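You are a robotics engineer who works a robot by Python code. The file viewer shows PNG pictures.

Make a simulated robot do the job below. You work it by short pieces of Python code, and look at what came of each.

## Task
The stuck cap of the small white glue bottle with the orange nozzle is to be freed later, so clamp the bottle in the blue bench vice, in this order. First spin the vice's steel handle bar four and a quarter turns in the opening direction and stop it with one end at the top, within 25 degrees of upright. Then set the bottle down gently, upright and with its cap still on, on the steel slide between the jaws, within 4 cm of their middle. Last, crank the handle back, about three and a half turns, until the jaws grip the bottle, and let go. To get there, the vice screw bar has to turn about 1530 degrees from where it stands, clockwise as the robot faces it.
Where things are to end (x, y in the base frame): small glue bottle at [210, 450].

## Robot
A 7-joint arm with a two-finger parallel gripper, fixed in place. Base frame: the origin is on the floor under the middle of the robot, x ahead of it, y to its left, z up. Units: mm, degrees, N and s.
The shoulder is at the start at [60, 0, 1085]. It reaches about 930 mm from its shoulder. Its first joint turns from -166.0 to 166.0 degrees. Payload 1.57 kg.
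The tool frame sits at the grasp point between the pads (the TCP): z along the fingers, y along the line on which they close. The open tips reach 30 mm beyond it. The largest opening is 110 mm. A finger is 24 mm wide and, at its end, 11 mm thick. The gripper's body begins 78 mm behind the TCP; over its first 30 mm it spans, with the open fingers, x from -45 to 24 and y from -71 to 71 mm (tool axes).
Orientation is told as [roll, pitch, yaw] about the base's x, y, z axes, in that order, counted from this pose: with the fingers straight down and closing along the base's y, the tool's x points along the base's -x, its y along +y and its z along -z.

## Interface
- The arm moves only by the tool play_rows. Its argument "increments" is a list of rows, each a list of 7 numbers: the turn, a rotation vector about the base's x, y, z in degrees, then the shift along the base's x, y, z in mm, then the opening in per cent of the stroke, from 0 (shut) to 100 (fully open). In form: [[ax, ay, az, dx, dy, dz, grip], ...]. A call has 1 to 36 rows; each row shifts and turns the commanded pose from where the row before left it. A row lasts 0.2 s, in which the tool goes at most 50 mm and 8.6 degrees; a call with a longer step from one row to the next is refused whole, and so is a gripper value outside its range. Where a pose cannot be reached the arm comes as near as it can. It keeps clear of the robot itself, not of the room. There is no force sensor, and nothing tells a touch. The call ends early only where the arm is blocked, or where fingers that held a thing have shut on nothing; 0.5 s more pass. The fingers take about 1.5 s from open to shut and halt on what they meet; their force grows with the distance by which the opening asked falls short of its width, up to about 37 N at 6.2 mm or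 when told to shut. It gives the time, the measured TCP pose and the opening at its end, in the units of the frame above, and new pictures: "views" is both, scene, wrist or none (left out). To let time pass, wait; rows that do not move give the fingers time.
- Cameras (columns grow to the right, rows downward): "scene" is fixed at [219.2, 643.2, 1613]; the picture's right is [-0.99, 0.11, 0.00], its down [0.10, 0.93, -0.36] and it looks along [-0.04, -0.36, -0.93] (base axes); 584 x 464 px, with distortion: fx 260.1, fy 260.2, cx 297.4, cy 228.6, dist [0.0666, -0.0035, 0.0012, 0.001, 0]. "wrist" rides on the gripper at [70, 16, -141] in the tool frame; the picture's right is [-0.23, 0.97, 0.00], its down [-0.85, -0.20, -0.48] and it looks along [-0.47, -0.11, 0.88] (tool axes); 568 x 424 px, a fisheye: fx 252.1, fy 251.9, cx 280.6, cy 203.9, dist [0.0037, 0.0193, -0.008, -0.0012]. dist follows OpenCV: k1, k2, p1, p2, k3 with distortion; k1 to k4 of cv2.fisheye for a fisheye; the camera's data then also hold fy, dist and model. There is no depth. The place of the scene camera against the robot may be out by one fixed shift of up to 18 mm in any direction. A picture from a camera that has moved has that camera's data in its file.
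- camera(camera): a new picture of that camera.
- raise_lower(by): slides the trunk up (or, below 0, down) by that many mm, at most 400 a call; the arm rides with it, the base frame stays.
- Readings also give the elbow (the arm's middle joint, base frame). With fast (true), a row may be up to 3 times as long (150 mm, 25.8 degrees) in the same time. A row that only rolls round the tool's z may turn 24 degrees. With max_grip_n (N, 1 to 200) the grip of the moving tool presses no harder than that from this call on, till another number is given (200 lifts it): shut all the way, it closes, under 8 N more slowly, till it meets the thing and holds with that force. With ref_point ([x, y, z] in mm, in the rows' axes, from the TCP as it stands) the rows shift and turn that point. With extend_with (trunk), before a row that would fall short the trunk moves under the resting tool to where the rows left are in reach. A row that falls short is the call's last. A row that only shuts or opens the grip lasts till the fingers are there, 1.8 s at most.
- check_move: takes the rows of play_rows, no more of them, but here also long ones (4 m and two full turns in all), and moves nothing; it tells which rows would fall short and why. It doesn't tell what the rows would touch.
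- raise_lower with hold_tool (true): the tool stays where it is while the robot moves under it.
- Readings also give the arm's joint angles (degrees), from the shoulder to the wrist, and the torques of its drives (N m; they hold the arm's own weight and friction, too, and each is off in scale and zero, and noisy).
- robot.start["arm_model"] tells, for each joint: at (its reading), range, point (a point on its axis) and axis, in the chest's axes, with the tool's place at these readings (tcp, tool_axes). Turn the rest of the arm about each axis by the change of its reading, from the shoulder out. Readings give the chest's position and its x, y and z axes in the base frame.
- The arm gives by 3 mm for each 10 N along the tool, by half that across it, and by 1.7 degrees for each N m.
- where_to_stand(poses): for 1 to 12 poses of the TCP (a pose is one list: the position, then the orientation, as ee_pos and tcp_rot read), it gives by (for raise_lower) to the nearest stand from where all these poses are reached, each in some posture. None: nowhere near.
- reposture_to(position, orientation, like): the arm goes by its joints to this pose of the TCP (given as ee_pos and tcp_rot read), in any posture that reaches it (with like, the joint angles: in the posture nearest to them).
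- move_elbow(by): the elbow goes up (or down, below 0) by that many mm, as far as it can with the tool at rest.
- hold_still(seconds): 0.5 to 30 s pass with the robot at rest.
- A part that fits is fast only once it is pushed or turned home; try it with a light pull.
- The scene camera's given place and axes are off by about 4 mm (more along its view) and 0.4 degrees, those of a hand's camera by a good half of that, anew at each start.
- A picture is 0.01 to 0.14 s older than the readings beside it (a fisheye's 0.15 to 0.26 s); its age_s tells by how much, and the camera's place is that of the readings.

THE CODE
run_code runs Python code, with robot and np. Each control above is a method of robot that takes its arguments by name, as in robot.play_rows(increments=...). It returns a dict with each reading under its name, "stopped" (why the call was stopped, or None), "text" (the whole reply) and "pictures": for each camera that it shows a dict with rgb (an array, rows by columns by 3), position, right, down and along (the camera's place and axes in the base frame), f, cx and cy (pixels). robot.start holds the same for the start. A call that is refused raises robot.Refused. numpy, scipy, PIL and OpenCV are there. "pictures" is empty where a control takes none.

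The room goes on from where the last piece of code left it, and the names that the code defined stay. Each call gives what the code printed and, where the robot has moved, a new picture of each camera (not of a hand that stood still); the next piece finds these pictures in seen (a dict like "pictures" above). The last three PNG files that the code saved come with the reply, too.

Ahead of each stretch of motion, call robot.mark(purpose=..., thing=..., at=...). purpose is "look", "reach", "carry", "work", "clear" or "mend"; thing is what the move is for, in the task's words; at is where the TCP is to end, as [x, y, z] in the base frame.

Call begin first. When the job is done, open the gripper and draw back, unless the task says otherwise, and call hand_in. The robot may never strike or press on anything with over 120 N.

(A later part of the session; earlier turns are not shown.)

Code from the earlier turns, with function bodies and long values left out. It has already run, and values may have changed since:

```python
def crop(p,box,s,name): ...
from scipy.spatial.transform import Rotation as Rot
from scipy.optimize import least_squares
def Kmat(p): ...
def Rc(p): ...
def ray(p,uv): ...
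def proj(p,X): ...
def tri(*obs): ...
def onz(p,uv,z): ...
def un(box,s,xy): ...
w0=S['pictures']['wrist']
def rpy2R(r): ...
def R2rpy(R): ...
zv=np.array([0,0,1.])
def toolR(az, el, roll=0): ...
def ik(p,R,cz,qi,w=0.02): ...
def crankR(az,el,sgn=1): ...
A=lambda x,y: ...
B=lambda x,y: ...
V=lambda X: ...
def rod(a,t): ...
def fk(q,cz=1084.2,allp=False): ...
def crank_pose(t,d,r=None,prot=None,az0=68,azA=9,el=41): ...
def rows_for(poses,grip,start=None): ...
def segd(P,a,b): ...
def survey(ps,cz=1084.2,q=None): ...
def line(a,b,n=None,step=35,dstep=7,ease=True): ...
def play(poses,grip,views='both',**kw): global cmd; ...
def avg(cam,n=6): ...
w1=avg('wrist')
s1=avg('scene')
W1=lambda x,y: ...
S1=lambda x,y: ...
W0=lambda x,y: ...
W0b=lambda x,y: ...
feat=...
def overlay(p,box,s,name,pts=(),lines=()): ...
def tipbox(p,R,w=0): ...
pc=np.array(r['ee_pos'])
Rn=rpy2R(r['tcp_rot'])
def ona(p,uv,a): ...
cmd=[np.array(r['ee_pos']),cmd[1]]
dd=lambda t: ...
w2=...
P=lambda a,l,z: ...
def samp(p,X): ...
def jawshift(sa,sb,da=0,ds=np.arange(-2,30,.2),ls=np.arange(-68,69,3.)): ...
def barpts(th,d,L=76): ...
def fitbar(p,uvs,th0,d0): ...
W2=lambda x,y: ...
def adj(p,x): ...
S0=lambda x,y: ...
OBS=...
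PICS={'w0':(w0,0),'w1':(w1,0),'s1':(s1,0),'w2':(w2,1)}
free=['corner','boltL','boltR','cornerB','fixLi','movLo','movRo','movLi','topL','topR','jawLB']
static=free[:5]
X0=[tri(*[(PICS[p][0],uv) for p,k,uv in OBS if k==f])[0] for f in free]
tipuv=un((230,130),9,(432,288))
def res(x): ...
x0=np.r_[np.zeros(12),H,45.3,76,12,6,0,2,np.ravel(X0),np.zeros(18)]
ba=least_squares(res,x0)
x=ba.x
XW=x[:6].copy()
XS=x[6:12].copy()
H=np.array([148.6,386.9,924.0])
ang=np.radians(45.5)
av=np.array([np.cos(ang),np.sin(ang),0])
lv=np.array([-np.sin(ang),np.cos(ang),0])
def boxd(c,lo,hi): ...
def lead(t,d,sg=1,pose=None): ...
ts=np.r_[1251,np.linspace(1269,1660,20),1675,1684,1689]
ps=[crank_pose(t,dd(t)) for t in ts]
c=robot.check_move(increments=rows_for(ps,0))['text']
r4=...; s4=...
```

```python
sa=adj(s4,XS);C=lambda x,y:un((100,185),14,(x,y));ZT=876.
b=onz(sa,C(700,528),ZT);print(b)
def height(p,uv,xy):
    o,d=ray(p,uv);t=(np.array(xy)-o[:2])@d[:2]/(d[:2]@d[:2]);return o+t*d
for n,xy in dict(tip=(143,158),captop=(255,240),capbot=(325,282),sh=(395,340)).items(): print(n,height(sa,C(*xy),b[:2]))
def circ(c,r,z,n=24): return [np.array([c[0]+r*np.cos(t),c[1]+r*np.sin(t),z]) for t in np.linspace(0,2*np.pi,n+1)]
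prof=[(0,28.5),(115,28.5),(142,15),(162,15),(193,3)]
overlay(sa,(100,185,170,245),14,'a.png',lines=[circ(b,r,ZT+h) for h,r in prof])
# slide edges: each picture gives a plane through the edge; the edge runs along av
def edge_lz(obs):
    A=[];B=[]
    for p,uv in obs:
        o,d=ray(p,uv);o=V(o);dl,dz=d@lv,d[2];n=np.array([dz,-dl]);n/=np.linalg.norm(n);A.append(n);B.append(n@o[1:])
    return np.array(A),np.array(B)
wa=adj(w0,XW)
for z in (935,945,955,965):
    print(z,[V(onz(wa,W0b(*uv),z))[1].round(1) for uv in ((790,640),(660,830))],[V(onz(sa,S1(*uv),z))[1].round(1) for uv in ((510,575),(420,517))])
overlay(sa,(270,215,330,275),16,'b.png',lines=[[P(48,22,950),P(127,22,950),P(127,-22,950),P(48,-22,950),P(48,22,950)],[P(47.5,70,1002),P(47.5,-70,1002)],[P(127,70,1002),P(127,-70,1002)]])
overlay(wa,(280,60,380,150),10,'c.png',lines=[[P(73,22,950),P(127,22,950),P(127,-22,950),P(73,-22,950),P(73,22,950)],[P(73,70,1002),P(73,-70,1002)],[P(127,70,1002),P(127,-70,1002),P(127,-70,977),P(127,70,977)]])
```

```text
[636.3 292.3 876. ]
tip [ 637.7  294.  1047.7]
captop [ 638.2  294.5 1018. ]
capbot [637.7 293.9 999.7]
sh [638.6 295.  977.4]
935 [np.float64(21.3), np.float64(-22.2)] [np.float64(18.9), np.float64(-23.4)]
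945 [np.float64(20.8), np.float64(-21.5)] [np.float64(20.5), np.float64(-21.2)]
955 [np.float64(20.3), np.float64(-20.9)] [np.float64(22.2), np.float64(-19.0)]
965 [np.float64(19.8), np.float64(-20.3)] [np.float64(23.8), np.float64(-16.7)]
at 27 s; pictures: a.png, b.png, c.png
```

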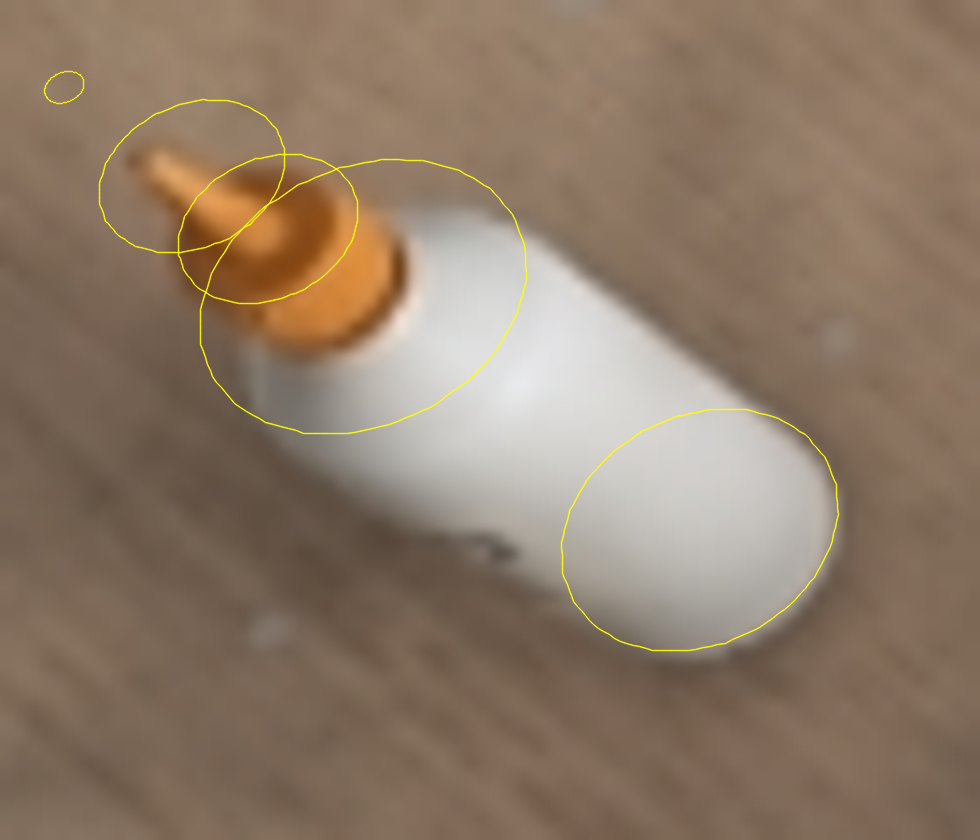

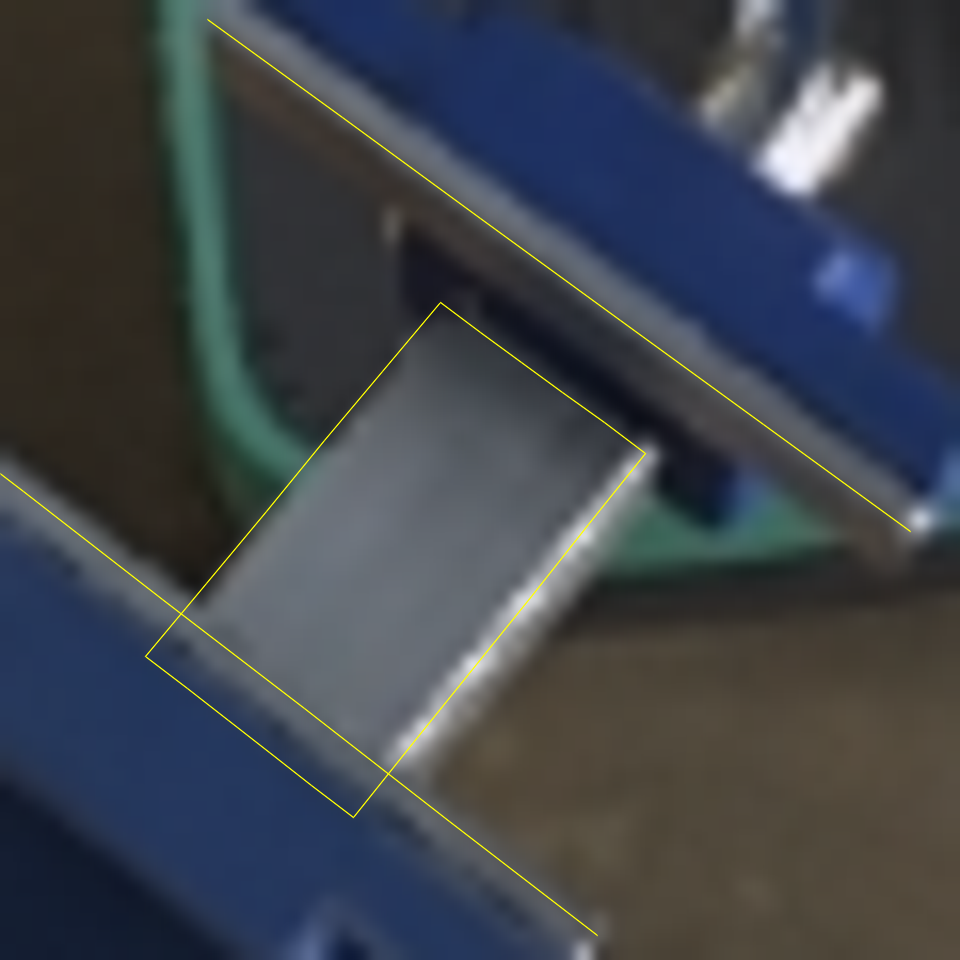

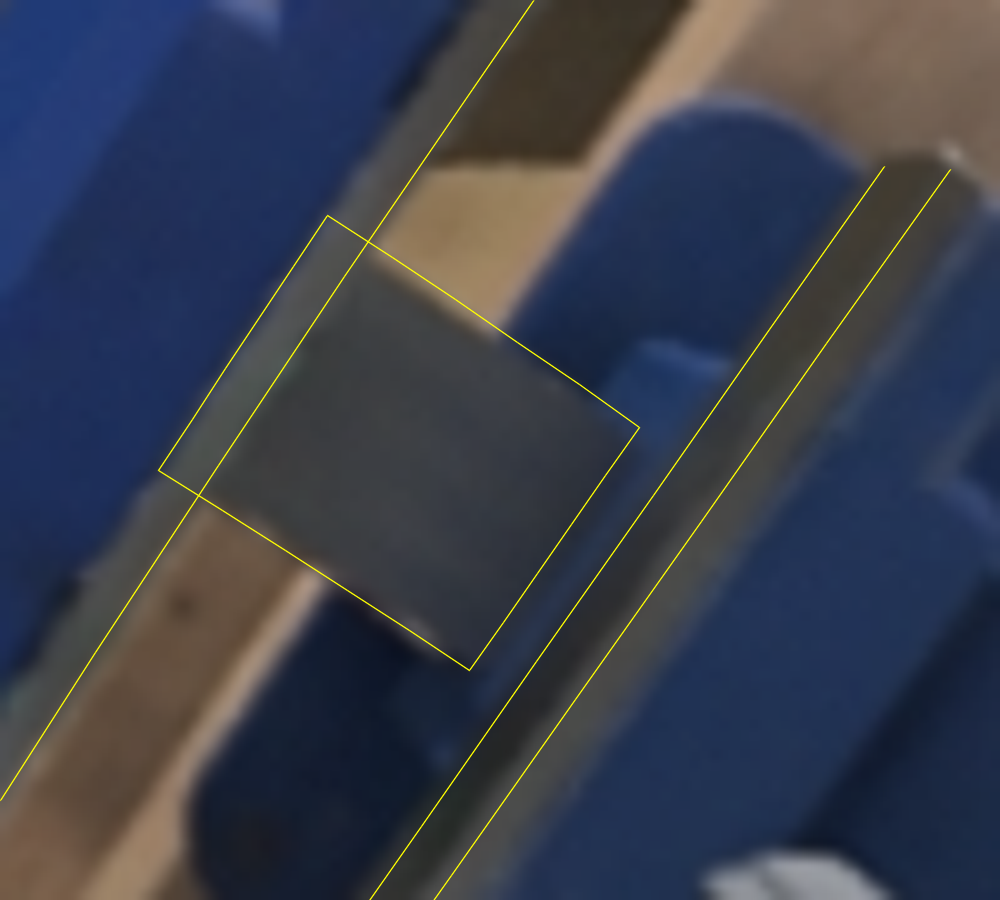

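```python
def bez(a,ctrl,b,n,rs=(0,1),e=.4):
    (p0,R0),(p1,R1)=a,b;Pn=np.array([p0,*ctrl,p1],float);k=len(Pn)-1
    from math import comb
    u=np.linspace(0,1,400);Cv=sum(comb(k,i)*np.outer(u**i*(1-u)**(k-i),Pn[i]) for i in range(k+1))
    L=np.r_[0,np.cumsum(np.linalg.norm(np.diff(Cv,axis=0),axis=1))];L/=L[-1]
    s=np.arange(1,n+1)/n;s=(1-e)*s+e*(3*s**2-2*s**3);rv=Rot.from_matrix(R1@R0.T).as_rotvec()
    return [(np.array([np.interp(x,L,Cv[:,j]) for j in range(3)]),Rot.from_rotvec(rv*np.clip((x-rs[0])/(rs[1]-rs[0]),0,1)).as_matrix()@R0) for x in s]
def grid(lo,hi,st=10): return np.array(np.meshgrid(*[np.linspace(a,b,max(2,int((b-a)/st)+1)) for a,b in zip(lo,hi)])).reshape(3,-1).T
def handpts(w): return np.r_[grid([-12,w/2,-3],[12,w/2+11,30],5),grid([-12,-w/2-11,-3],[12,-w/2,30],5),grid([-13,w/2,-78],[13,w/2+16,-3],5),grid([-13,-w/2-16,-78],[13,-w/2,-3],5),grid([-45,-71,-108],[24,71,-78]),grid([-60,-71,-160],[35,71,-108]),grid([50,-4,-165],[92,36,-125])]
def clear(pose,w,d,th):
    X=pose[0]+handpts(w)@pose[1].T;c=np.c_[(X-H)@av,(X-H)@lv,X[:,2]]
    body=min(boxd(c,lo,hi).min() for lo,hi in [([19-d,-36,905],[73-d,36,952]),([30-d,-36,952],[73-d,36,1003]),([49-d,-71,976],[73-d,71,1003]),([127,-71,876],[240,71,1003])])
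    bench=boxd(c,[122,-2000,828],[900,128,876]).min()
    Bp=np.linspace(*barpts(th,d),40);bar=np.linalg.norm(X[:,None]-Bp,axis=2).min()-5.5
    return np.array([body,bench,bar,boxd(c,[-11-d,-15,909],[20-d,15,939]).min()])
BP=np.array([637.,293.,ZT+78]);RG=toolR(30,45,180)
pre=(BP-95*RG[:,2],RG)
ps=bez(cmd,[cmd[0]-130*lv+50*zv,pre[0]-110*RG[:,2]],pre,16)
gr=[0,0,0]+[85]*13
print(robot.check_move(increments=rows_for(ps+[(BP,RG)],gr+[85]))['text'])
Q=survey(ps,861,r4['joint angles'])
for pp,g,q in zip(ps,gr,Q): print(pp[0],clear(pp,g*1.1,25.5,90),q[:8])
print(np.linalg.norm(np.array(rows_for(ps,gr))[:,3:6],axis=1))
RP=toolR(45.5,45,180);PL=P(83,0,945+78)
print(robot.check_move(increments=rows_for(ps+[(BP,RG),(BP+[-30,0,140],RG),(PL+[0,0,100],RP),(PL,RP)],50))['text'])
```

```text
would fall short: row 6, 7, 8, 9, 10, 11, 12, 13, 14, 15, 16, 17 (row 6: the arm would meet the robot's body; short by 10.0 mm and 1.0 degrees; another posture of the arm reaches the last pose; with extend_with the robot looks for a place from which the rows are in reach)
[152.9 329.  892.4] [ 14.6 129.7  16.3  17.3] [-102.6  -67.6   30.7  137.2   34.    29.3   41.9    0. ]
[171.8 315.9 902.7] [ 19.5 126.9  39.9  34.3] [-95.4 -69.3  29.2 137.   29.8  32.5  37.4   0. ]
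[194.4 303.3 915.1] [ 37.2 122.5  59.4  57.7] [-84.  -70.4  28.2 135.7  21.7  35.9  33.    0. ]
[220.1 291.5 929. ] [ 19.1 116.8  50.7  40.8] [-68.8 -69.8  27.7 133.3   9.4  38.8  29.6   0. ]
[248.6 280.7 944. ] [ 26.2 110.3  79.5  71.3] [-53.2 -67.   27.  130.   -3.8  40.9  27.1   0. ]
[279.2 271.1 959.6] [ 44.2 105.3 108.9 102.8] [-41.  -62.6  26.4 125.8 -13.7  42.1  24.8   0. ]
[311.5 262.7 975.4] [ 69.  103.4 133.6 136.7] [-32.8 -57.4  26.  120.8 -19.4  43.   22.3   0. ]
[345.  255.8 990.7] [ 97.4 102.9 161.7 171.8] [-27.6 -51.9  25.8 115.2 -22.   43.9  19.8   0. ]
[ 379.1  250.2 1005.2] [126.7 103.8 191.2 207.3] [-24.5 -46.2  25.6 109.4 -22.5  44.7  17.1   0. ]
[ 413.3  246.1 1018.2] [154.4 108.8 218.6 236.9] [-22.6 -40.4  25.3 103.5 -21.7  45.5  14.5   0. ]
[ 447.2  243.6 1029.2] [179.4 116.7 246.1 262.3] [-21.5 -34.6  25.   97.7 -20.1  46.3  12.    0. ]
[ 480.2  242.8 1037.2] [202.7 125.7 272.7 284.5] [-21.1 -28.9  24.5  92.1 -18.   46.9   9.4   0. ]
[ 511.4  243.9 1041.4] [221.6 131.5 293.6 303.3] [-21.2 -23.5  24.1  87.  -15.3  47.3   6.8   0. ]
[ 539.8  247.2 1040.5] [234.7 132.2 309.6 318.9] [-21.7 -18.5  23.9  82.5 -12.4  47.1   4.3   0. ]
[ 563.2  252.7 1033.3] [240.3 126.4 319.6 328.8] [-22.7 -14.5  24.   79.4  -9.2  46.2   1.9   0. ]
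[ 578.8  259.4 1021.2] [240.1 115.5 323.5 330.5] [-24.  -11.9  24.5  77.9  -6.   44.6  -0.1   0. ]
[21.  25.1 28.7 31.6 33.9 35.7 36.9 37.5 37.5 36.9 35.7 33.9 31.6 28.6 25.  20.9]
would fall short: row 6, 7, 8, 9, 10, 11, 12, 13, 14, 15, 16, 17, 18, 19 (row 6: the arm would meet the robot's body; short by 23.0 mm and 1.0 degrees; another posture of the arm reaches the last pose; with extend_with the robot looks for a place from which the rows are in reach)
at 27 s; pictures: scene, wrist
```

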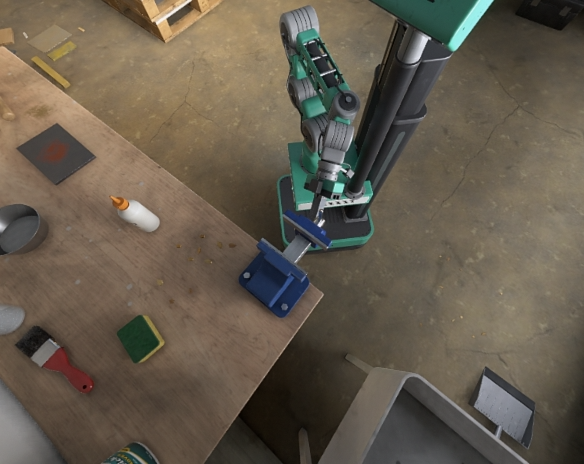

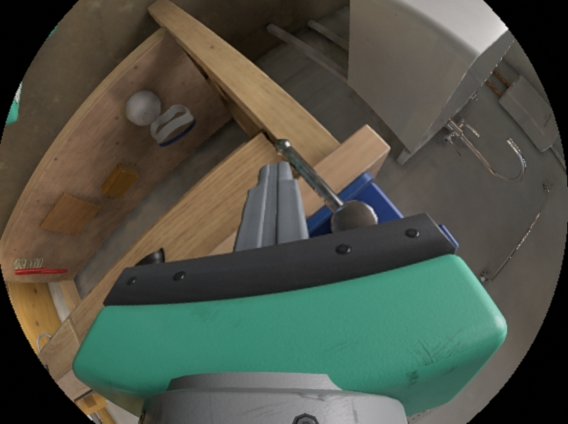

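```python
gr=[0,0,0,0,0]+[85]*11
cands={}
for nm,c1,c2,rs in [('a',cmd[0]-130*lv+50*zv,pre[0]-110*RG[:,2],(0,.45)),('b',cmd[0]-130*lv+50*zv+30*av,pre[0]-110*RG[:,2]+[-40,90,0],(0,.6)),('c',cmd[0]-110*lv+120*zv+20*av,pre[0]-110*RG[:,2]+[-40,90,0],(0,.6)),('d',cmd[0]-130*lv+50*zv+30*av,pre[0]-110*RG[:,2]+[-40,90,0],(0,.4))]:
    ps=bez(cmd,[c1,c2],pre,16,rs=rs);cands[nm]=ps
    print(nm,robot.check_move(increments=rows_for(ps+[(BP,RG),(BP+[-30,0,140],RG),(PL+[0,0,100],RP),(PL,RP)],85))['text'])
    print(np.min([clear(pp,g*1.1,25.5,90) for pp,g in zip(ps,gr)],0),np.linalg.norm(np.array(rows_for(ps,gr))[:,:3],axis=1).max())
    print(survey(ps,861,r4['joint angles'])[2:10,[0,1,4]].T)
```

```text
a every row is in reach
[14.8 98.8 17.  17.2] 4.955237821179921
[[-96.9 -90.7 -84.2 -78.  -72.5 -62.3 -50.8 -41.7]
 [-64.6 -62.6 -59.5 -55.4 -50.5 -47.5 -44.4 -39.9]
 [ 38.5  38.3  38.   38.4  39.6  32.4  21.3  12. ]]
b every row is in reach
[12.4 92.3 16.5 16.3] 3.7755757669335113
[[-88.3 -80.3 -73.  -67.  -62.2 -58.6 -55.6 -49.8]
 [-64.9 -62.6 -59.2 -54.9 -49.9 -44.4 -38.6 -33.9]
 [ 27.8  24.2  21.4  20.1  20.4  21.8  24.   20.2]]
c every row is in reach
[  4.4 115.5  12.1   9.6] 3.7755757669335113
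[[-95.2 -88.3 -80.9 -73.9 -67.7 -62.6 -58.4 -51.5]
 [-62.7 -60.2 -56.8 -52.7 -47.8 -42.4 -36.8 -32.4]
 [ 35.2  33.   30.6  28.6  27.5  27.5  28.5  23.1]]
d every row is in reach
[12.5 84.  17.  16.2] 5.397200345681708
[[-95.1 -90.3 -85.8 -81.8 -76.  -66.3 -57.5 -49.8]
 [-61.2 -57.5 -52.8 -47.2 -42.7 -40.4 -37.1 -33.1]
 [ 37.3  38.5  40.7  43.8  43.6  35.3  27.4  20.1]]
at 27 s; pictures: scene, wrist
```

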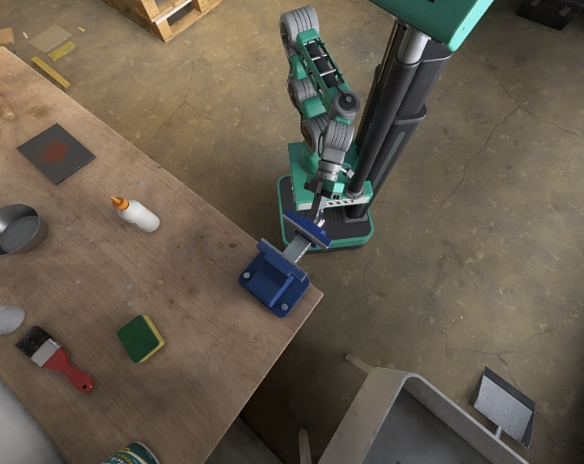

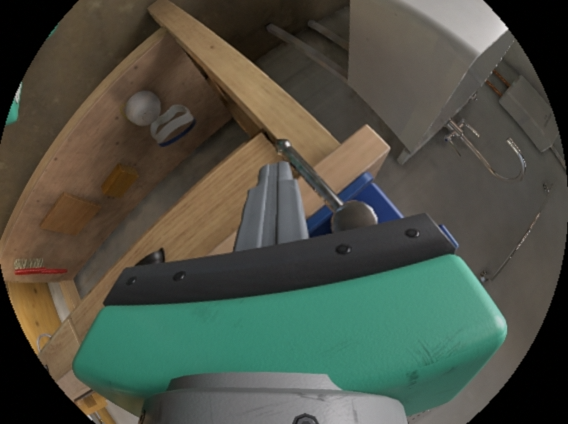

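```python
ps=bez(cmd,[cmd[0]-130*lv+50*zv,pre[0]-110*RG[:,2]+[-20,50,0]],pre,16,rs=(0,.45))
c=robot.check_move(increments=rows_for(ps,gr))['text'];print(c,np.min([clear(pp,g*1.1,25.5,90) for pp,g in zip(ps,gr)],0))
if c.startswith('every'):
    robot.mark(purpose='reach',thing="small glue bottle",at=[float(x) for x in BP])
    r5=play(ps,gr)
    w5=avg('wrist');s5=avg('scene')
    prof=[(0,28.5),(100,28.5),(124,15),(142,14),(172,3)]
    overlay(adj(w5,XW),(180,60,400,280),4,'a.png',lines=[circ(BP,r,ZT+h) for h,r in prof]);overlay(adj(s5,XS),(230,170,360,325),7,'b.png',pts=barpts(270,25.5))
```

```text
every row is in reach [14.7 95.  16.7 16.9]
clock: 30.5
ee_pos: [578.4, 259.0, 1019.5]
tcp_rot: [-0.2, -45.2, 30.0]
width: 93.8
joint angles: [-24.0, -11.2, 22.2, 79.9, -5.8, 43.8, -0.3]
joint torques: [-0.25, -10.99, -12.11, -8.99, -0.12, -0.65, 0.23]
elbow: [92.9, 14.3, 1164.1]
joints allow a turn about the tool's z of: [170.0, -170.0]
trunk travel left (down, up): [-272.0, 318.0]
chest position: [-0.3, 0.5, 861.3]
chest axes: [[1.0, 0.0, -0.0001], [0.0, 1.0, -0.0001], [0.0001, 0.0001, 1.0]]
stopped None err [-0.4 -0.4 -1.7] [-0.  -0.2 -0.1]
at 31 s; pictures: scene, wrist, a.png, b.png
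```

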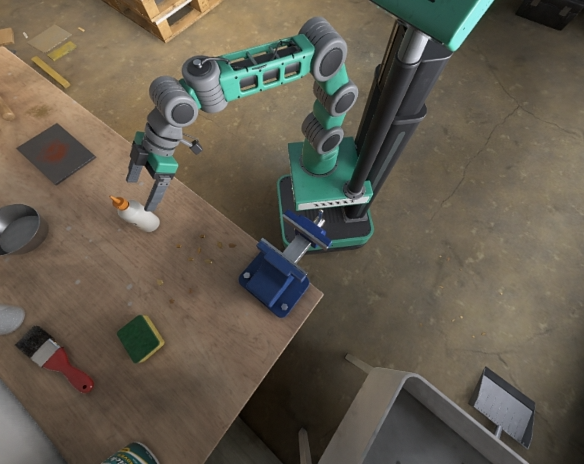

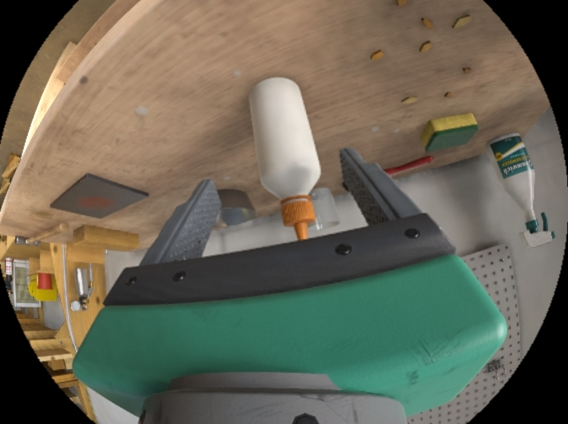

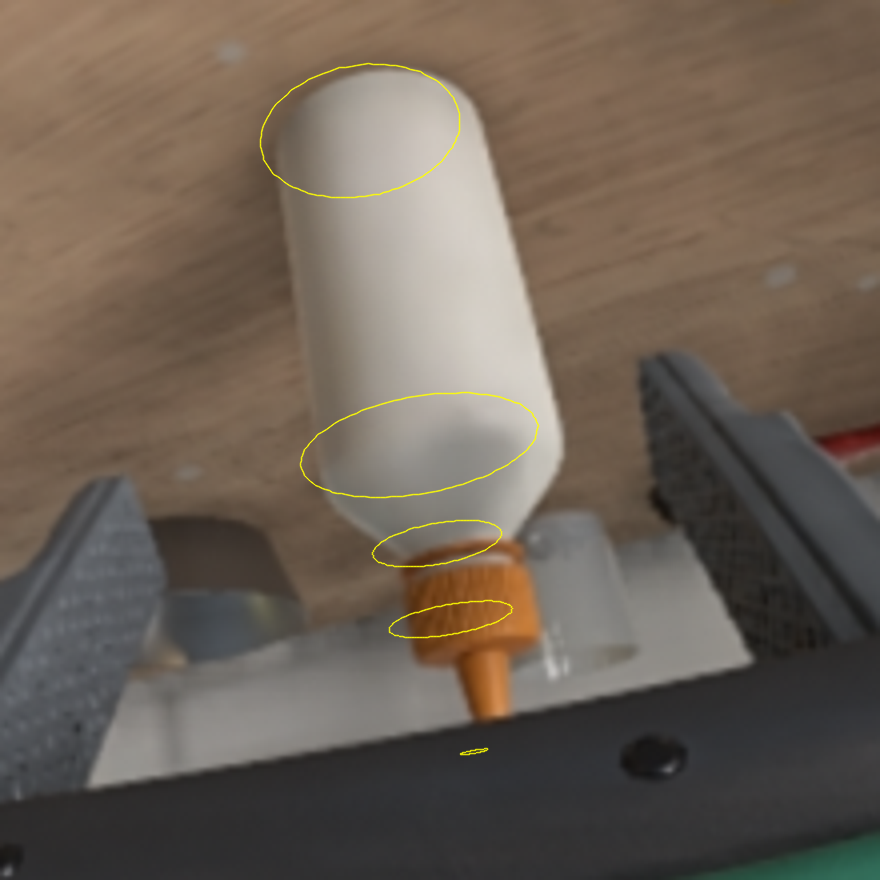

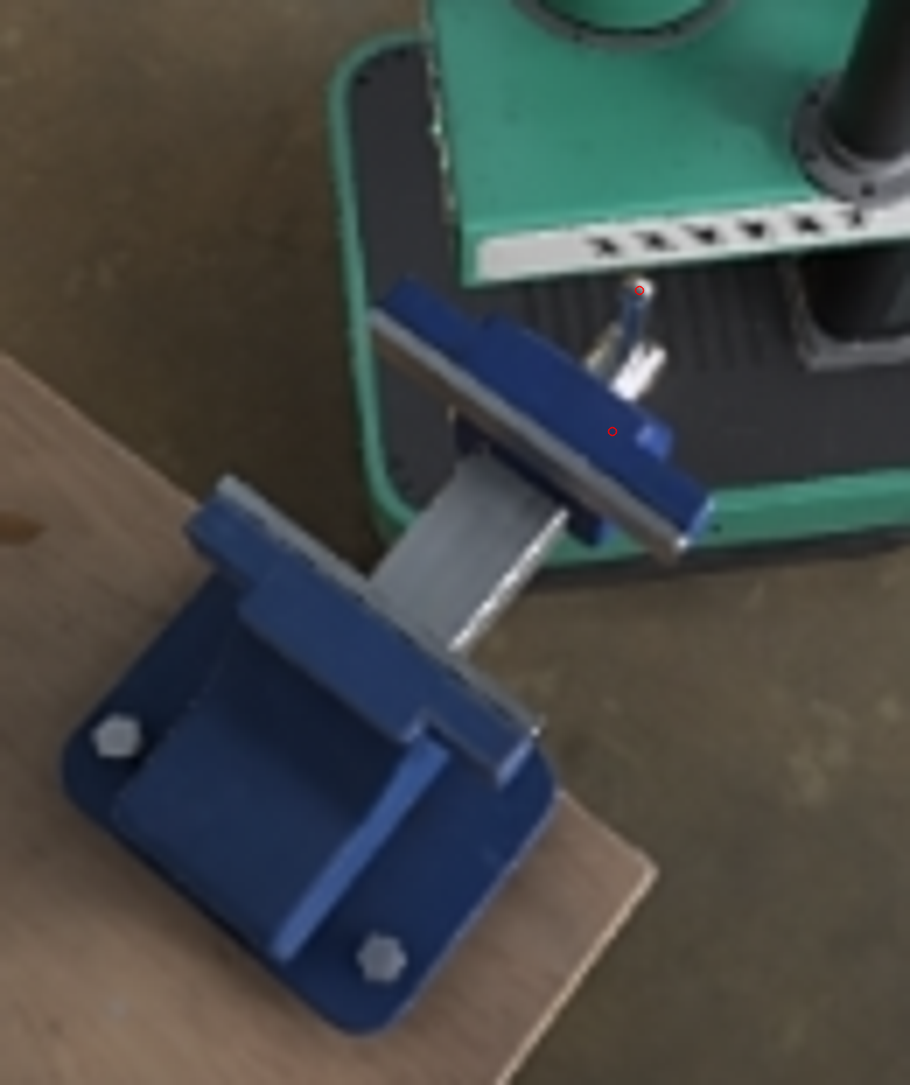

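```python
W5=lambda x,y:un((180,60),4,(x,y));wa5=adj(w5,XW)
print(tri((wa5,W5(482,648)),(sa,C(255,240))),tri((wa5,W5(231,52)),(sa,C(835,338))),tri((wa5,W5(780,275)),(sa,C(270,630))))
def sil(p,uvs,c):
    out=[]
    for uv in uvs:
        o,d=ray(p,uv);n=np.array([-d[1],d[0]]);n/=np.linalg.norm(n);out.append(abs((np.array(c[:2])-o[:2])@n))
    return np.array(out)
E=[W5(281,200),W5(312,420),W5(490,150),W5(556,410)]
for rad in (28,28.5,29):
    f=least_squares(lambda c:sil(wa5,E,c)-rad,[637,296]);o,d=ray(wa5,W5(380,68))
    tt=(np.linalg.norm(f.x-o[:2])-rad+1)/np.linalg.norm(d[:2])
    print(rad,f.x,f.fun,(o+tt*d),height(wa5,W5(482,648),f.x),height(wa5,W5(445,470),f.x))
```

```text
(array([ 633.6,  298.3, 1025.4]), [0.6, 0.6]) (array([611.1, 249.6, 876.4]), [0.0, 0.0]) (array([614.2, 367.9, 971.7]), [36.9, 36.9])
28 [628.  293.7] [ 0.2 -0.2  0.2 -0.2] [602.2 284.9 885.6] [ 627.5  294.6 1027.3] [627.9 293.9 985.5]
28.5 [631.4 295.4] [ 0.2 -0.2  0.2 -0.2] [605.  286.4 882.2] [ 630.9  296.4 1026.5] [631.2 295.7 983.9]
29 [634.7 297.1] [ 0.2 -0.2  0.2 -0.2] [607.9 288.  878.9] [ 634.2  298.1 1025.7] [634.6 297.4 982.4]
at 31 s; pictures: none, as the robot has not moved
```

```python
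BP=np.array([634.3,297.4,ZT+81])
robot.mark(purpose='reach',thing="small glue bottle",at=[float(x) for x in BP])
ps=line(cmd,(BP,RG),n=5)+[(BP,RG)]
r6=play(ps,[85]*5+[0],max_grip_n=20)
w6=avg('wrist');s6=avg('scene')
prof=[(0,29),(105,29),(129,15),(149,14),(181,3)]
overlay(adj(w6,XW),(180,60,400,280),4,'a.png',lines=[circ(BP,r,ZT+h) for h,r in prof]);overlay(adj(s6,XS),(90,165,180,245),11,'b.png',lines=[circ(BP,r,ZT+h) for h,r in prof])
```

```text
clock: 34.3
ee_pos: [632.3, 297.5, 958.2]
tcp_rot: [-0.1, -45.1, 30.1]
width: 55.7
joint angles: [-25.9, 1.0, 24.0, 72.9, -3.6, 37.1, -0.8]
joint torques: [0.83, -14.26, -13.05, -9.16, 0.03, -0.48, 0.26]
elbow: [153.9, 43.6, 1145.2]
joints allow a turn about the tool's z of: [170.0, -170.0]
trunk travel left (down, up): [-272.0, 318.0]
chest position: [-0.4, 0.5, 861.3]
chest axes: [[1.0, 0.0001, 0.0], [-0.0001, 1.0, -0.0001], [0.0, 0.0001, 1.0]]
stopped None err [-2.   0.1  1.2] [-0.  -0.1  0. ]
at 34 s; pictures: scene, wrist, a.png, b.png
```

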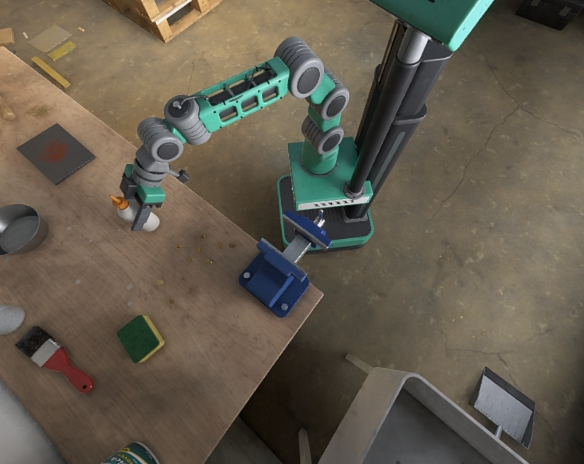

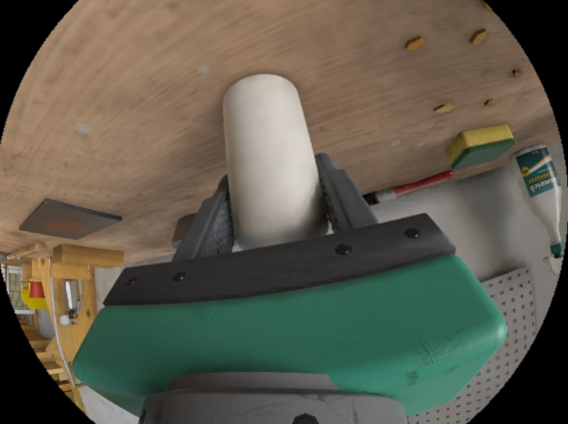

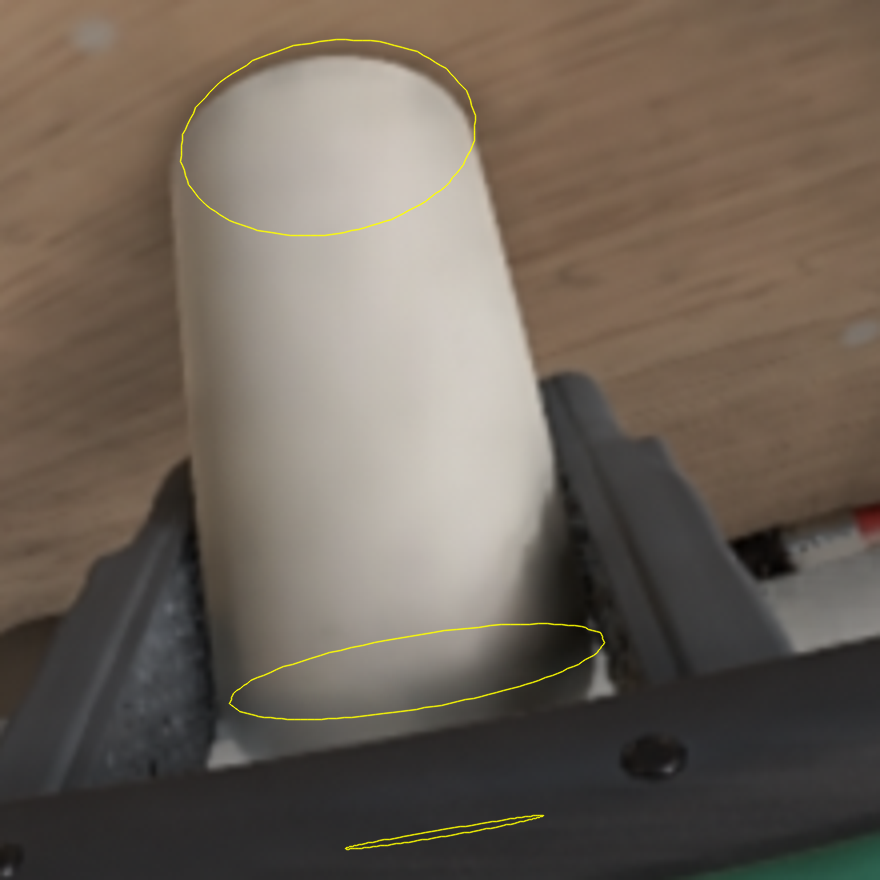

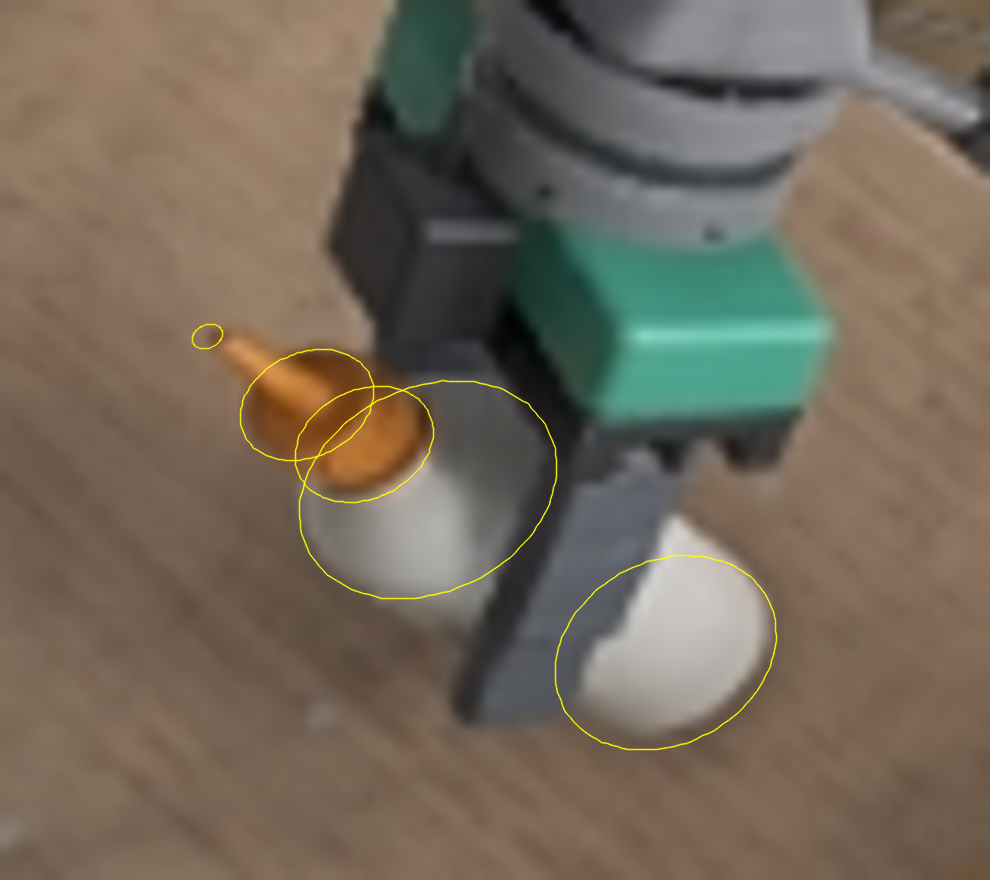

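```python
wa6=adj(w6,XW);E6=[W5(174,250),W5(189,440),W5(490,200),W5(535,360)]
f=least_squares(lambda c:sil(wa6,E6,c)-28.8,[637,296]);p6=np.array(r6['ee_pos']);R6=rpy2R(r6['tcp_rot'])
boff=R6.T@(np.r_[f.x,ZT]-p6);print(f.x,f.fun,boff,V(H+RP@boff)-[0,0,H[2]])
print('stain',tri((wa5,W5(231,52)),(wa6,W5(93,35)),(sa,C(835,338))),tri((wa6,W5(858,332)),(sa,C(270,630))))
AB=84.
PL=P(AB,0,945)-RP@boff;hov=(PL+[0,0,72],RP)
ps=bez(cmd,[cmd[0]+[-20,0,170],hov[0]+[60,-50,80]],hov,18,rs=(.1,.9),e=.6)
print(np.array([V(p+R@boff) for p,R in ps]).T)
c=robot.check_move(increments=rows_for(ps+[(PL,RP)],0))['text'];print(c,np.linalg.norm(np.array(rows_for(ps,0))[:,3:6],axis=1))
if c.startswith('every'):
    robot.mark(purpose='carry',thing="small glue bottle",at=[float(x) for x in PL])
    r7=play(ps,0)
    w7=avg('wrist');s7=avg('scene')
    def vicelines(d): return [[P(73-d,21,945),P(127,21,945),P(127,-21,945),P(73-d,-21,945),P(73-d,21,945)],[P(73-d,70,1002),P(73-d,-70,1002),P(50-d,-70,1002),P(50-d,70,1002),P(73-d,70,1002)],[P(127,70,1002),P(127,-70,1002),P(127,-70,977),P(127,70,977),P(127,70,1002)]]
    b7=np.array(r7['ee_pos'])+rpy2R(r7['tcp_rot'])@boff;print(V(b7))
    L=[circ(b7,r,b7[2]+h) for h,r in prof]+vicelines(25.5)
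    overlay(adj(w7,XW),(150,0,400,250),4,'a.png',lines=L);overlay(adj(s7,XS),(240,150,350,290),8,'b.png',lines=L)
```

```text
[632.  294.6] [ 0.1 -0.1 -0.3  0.3] [59.4 -2.2 56.8] [ -1.9  -2.2 -82.2]
stain (array([611.3, 249.3, 876. ]), [0.4, 0.5, 0.1]) (array([621.4, 363.4, 960.1]), [37.5, 37.5])
[[ 272.6  269.1  263.1  254.3  242.8  229.2  214.   197.9  181.2  164.6  148.4  133.1  119.2  107.1   97.2   90.    85.7   84. ]
 [-408.8 -403.6 -393.7 -378.3 -357.7 -332.5 -303.7 -272.4 -239.3 -205.4 -171.5 -138.2 -106.4  -76.9  -50.5  -28.3  -11.2    0. ]
 [ 889.4  908.5  930.4  953.1  974.7  994.3 1011.3 1025.5 1036.8 1045.3 1050.8 1053.5 1053.2 1050.2 1044.4 1036.3 1026.5 1017. ]]
every row is in reach [14.8 20.1 24.8 28.8 32.1 34.8 36.8 38.1 38.8 38.8 38.1 36.8 34.8 32.1 28.8 24.8 20.1 14.8]
clock: 38.4
ee_pos: [207.3, 450.8, 1099.9]
tcp_rot: [-0.4, -45.1, 45.9]
width: 55.7
joint angles: [-97.8, -10.6, 10.3, 79.0, 63.2, 50.9, -14.7]
joint torques: [0.9, -9.18, -9.7, -8.72, -0.66, -1.01, 0.21]
elbow: [57.4, 8.9, 1168.4]
joints allow a turn about the tool's z of: [210.0, -160.0]
trunk travel left (down, up): [-272.0, 318.0]
chest position: [-0.4, 0.6, 861.3]
chest axes: [[1.0, 0.0, 0.0], [0.0, 1.0, -0.0002], [0.0, 0.0002, 1.0]]
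stopped None err [0.1 1.1 0.7] [-0.1 -0.3  0.1]
[  85.     0.3 1017.7]
at 38 s; pictures: scene, wrist, a.png, b.png
```

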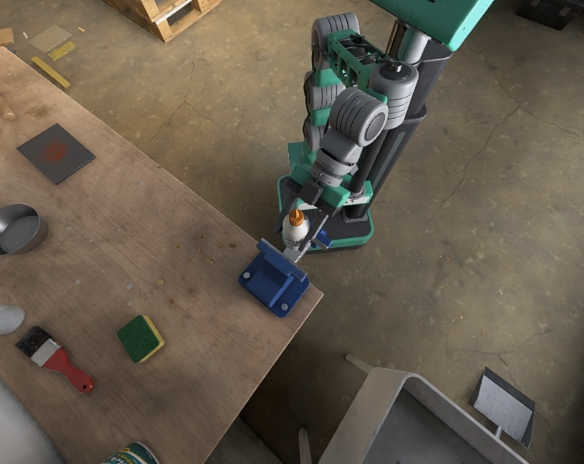

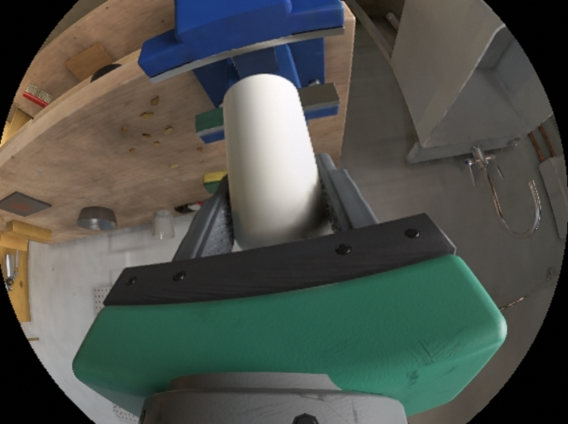

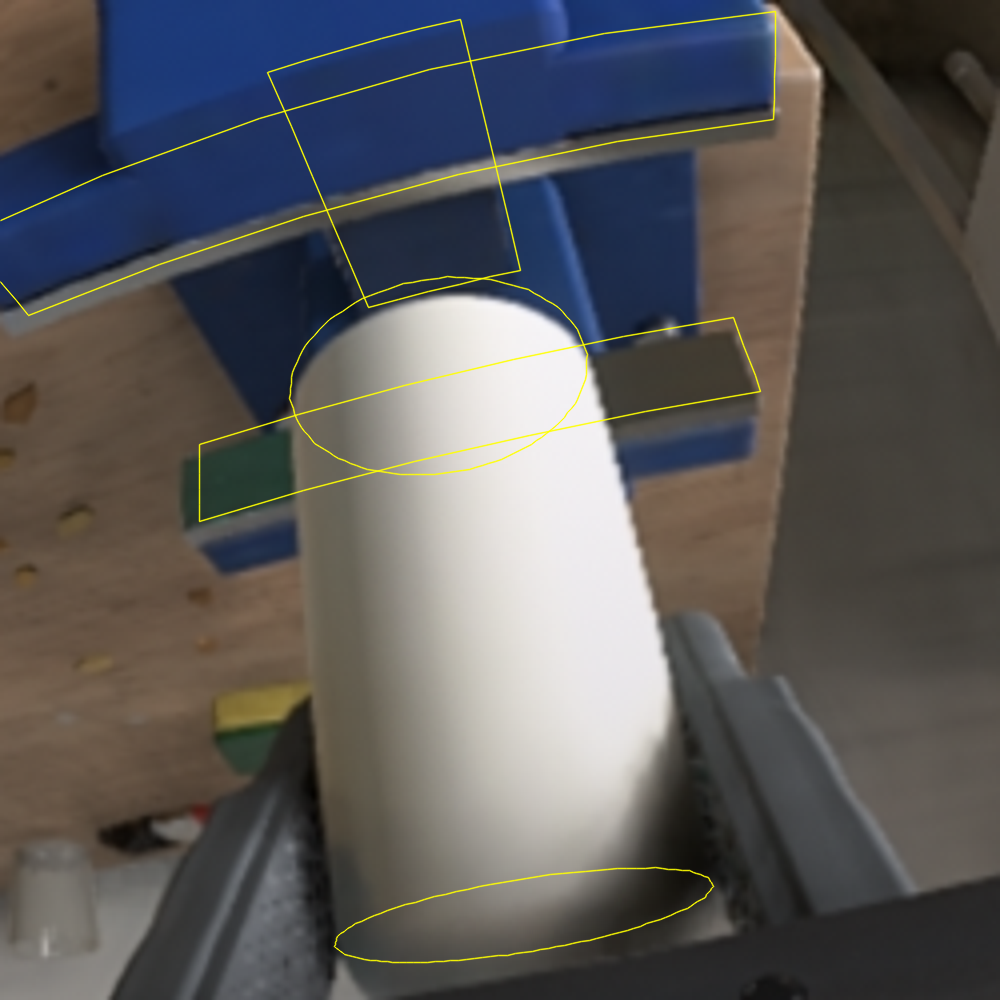

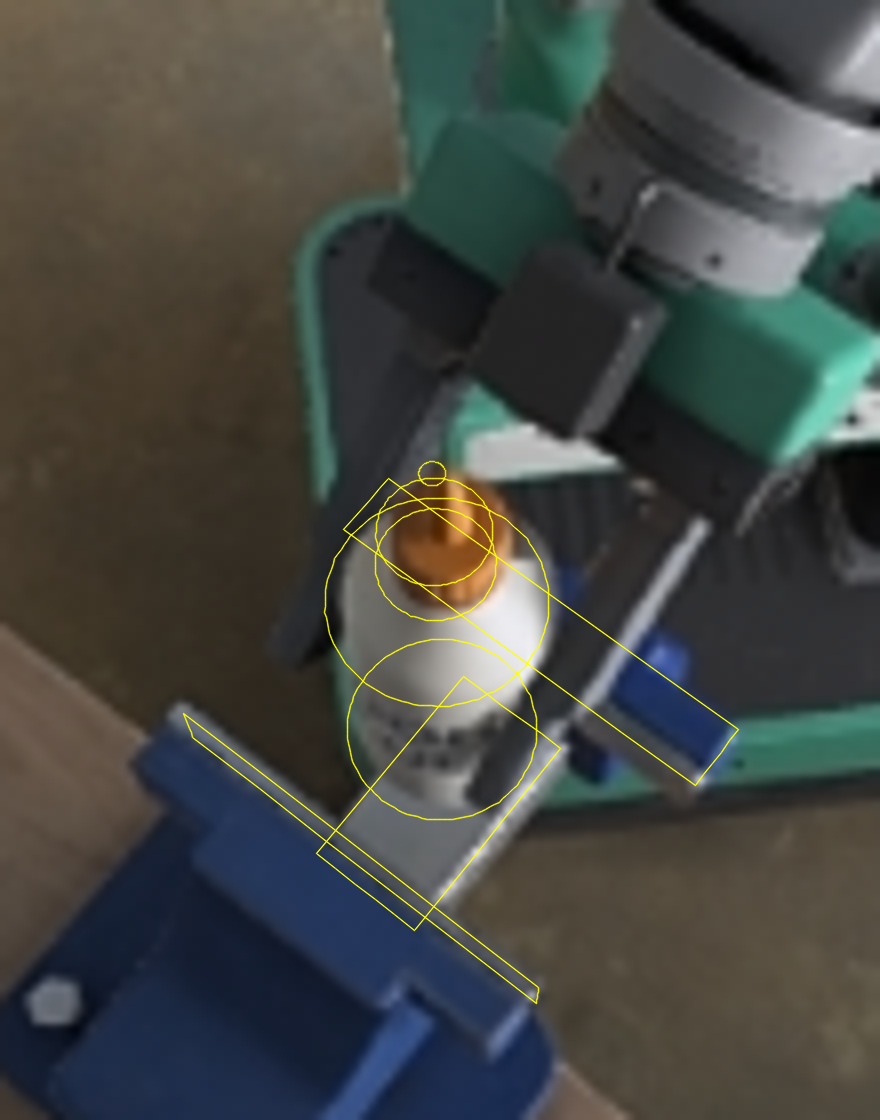

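```python
PL=P(84.5,-2,943.5)-RP@boff
ps=[(PL+[0,0,h]+(cmd[0]-PL)*[k,k,0],RP) for h,k in ((64,.5),(50,.1),(36,0),(24,0),(15,0),(9,0),(5,0),(2,0),(0,0))]
robot.mark(purpose='carry',thing="small glue bottle",at=[float(x) for x in PL])
r8=play(ps,0)
w8=avg('wrist');s8=avg('scene')
b8=np.array(r8['ee_pos'])+rpy2R(r8['tcp_rot'])@boff;print(V(b8))
L=[circ(b8,r,b8[2]+h) for h,r in prof]+vicelines(25.5)
overlay(adj(w8,XW),(150,0,400,250),4,'a.png',lines=L);overlay(adj(s8,XS),(250,190,340,290),10,'b.png',lines=L)
print(robot.camera(camera='wrist')['text'])
```

```text
clock: 40.6
ee_pos: [209.0, 447.5, 1026.0]
tcp_rot: [-0.4, -45.1, 45.8]
width: 55.7
joint angles: [-95.7, -20.3, 18.7, 92.3, 49.9, 44.4, 0.4]
joint torques: [-0.88, -8.23, -10.46, -9.14, -0.12, -1.11, 0.22]
elbow: [61.2, -22.1, 1164.9]
joints allow a turn about the tool's z of: [180.0, -170.0]
trunk travel left (down, up): [-272.0, 318.0]
chest position: [-0.4, 0.5, 861.3]
chest axes: [[1.0, 0.0, 0.0], [0.0, 1.0, -0.0002], [0.0, 0.0002, 1.0]]
stopped None err [ 0.  -1.1  0.3] [-0.1 -0.3  0. ]
[ 83.8  -3.2 943.8]
taken
at 41 s; pictures: scene, wrist, a.png, b.png
```

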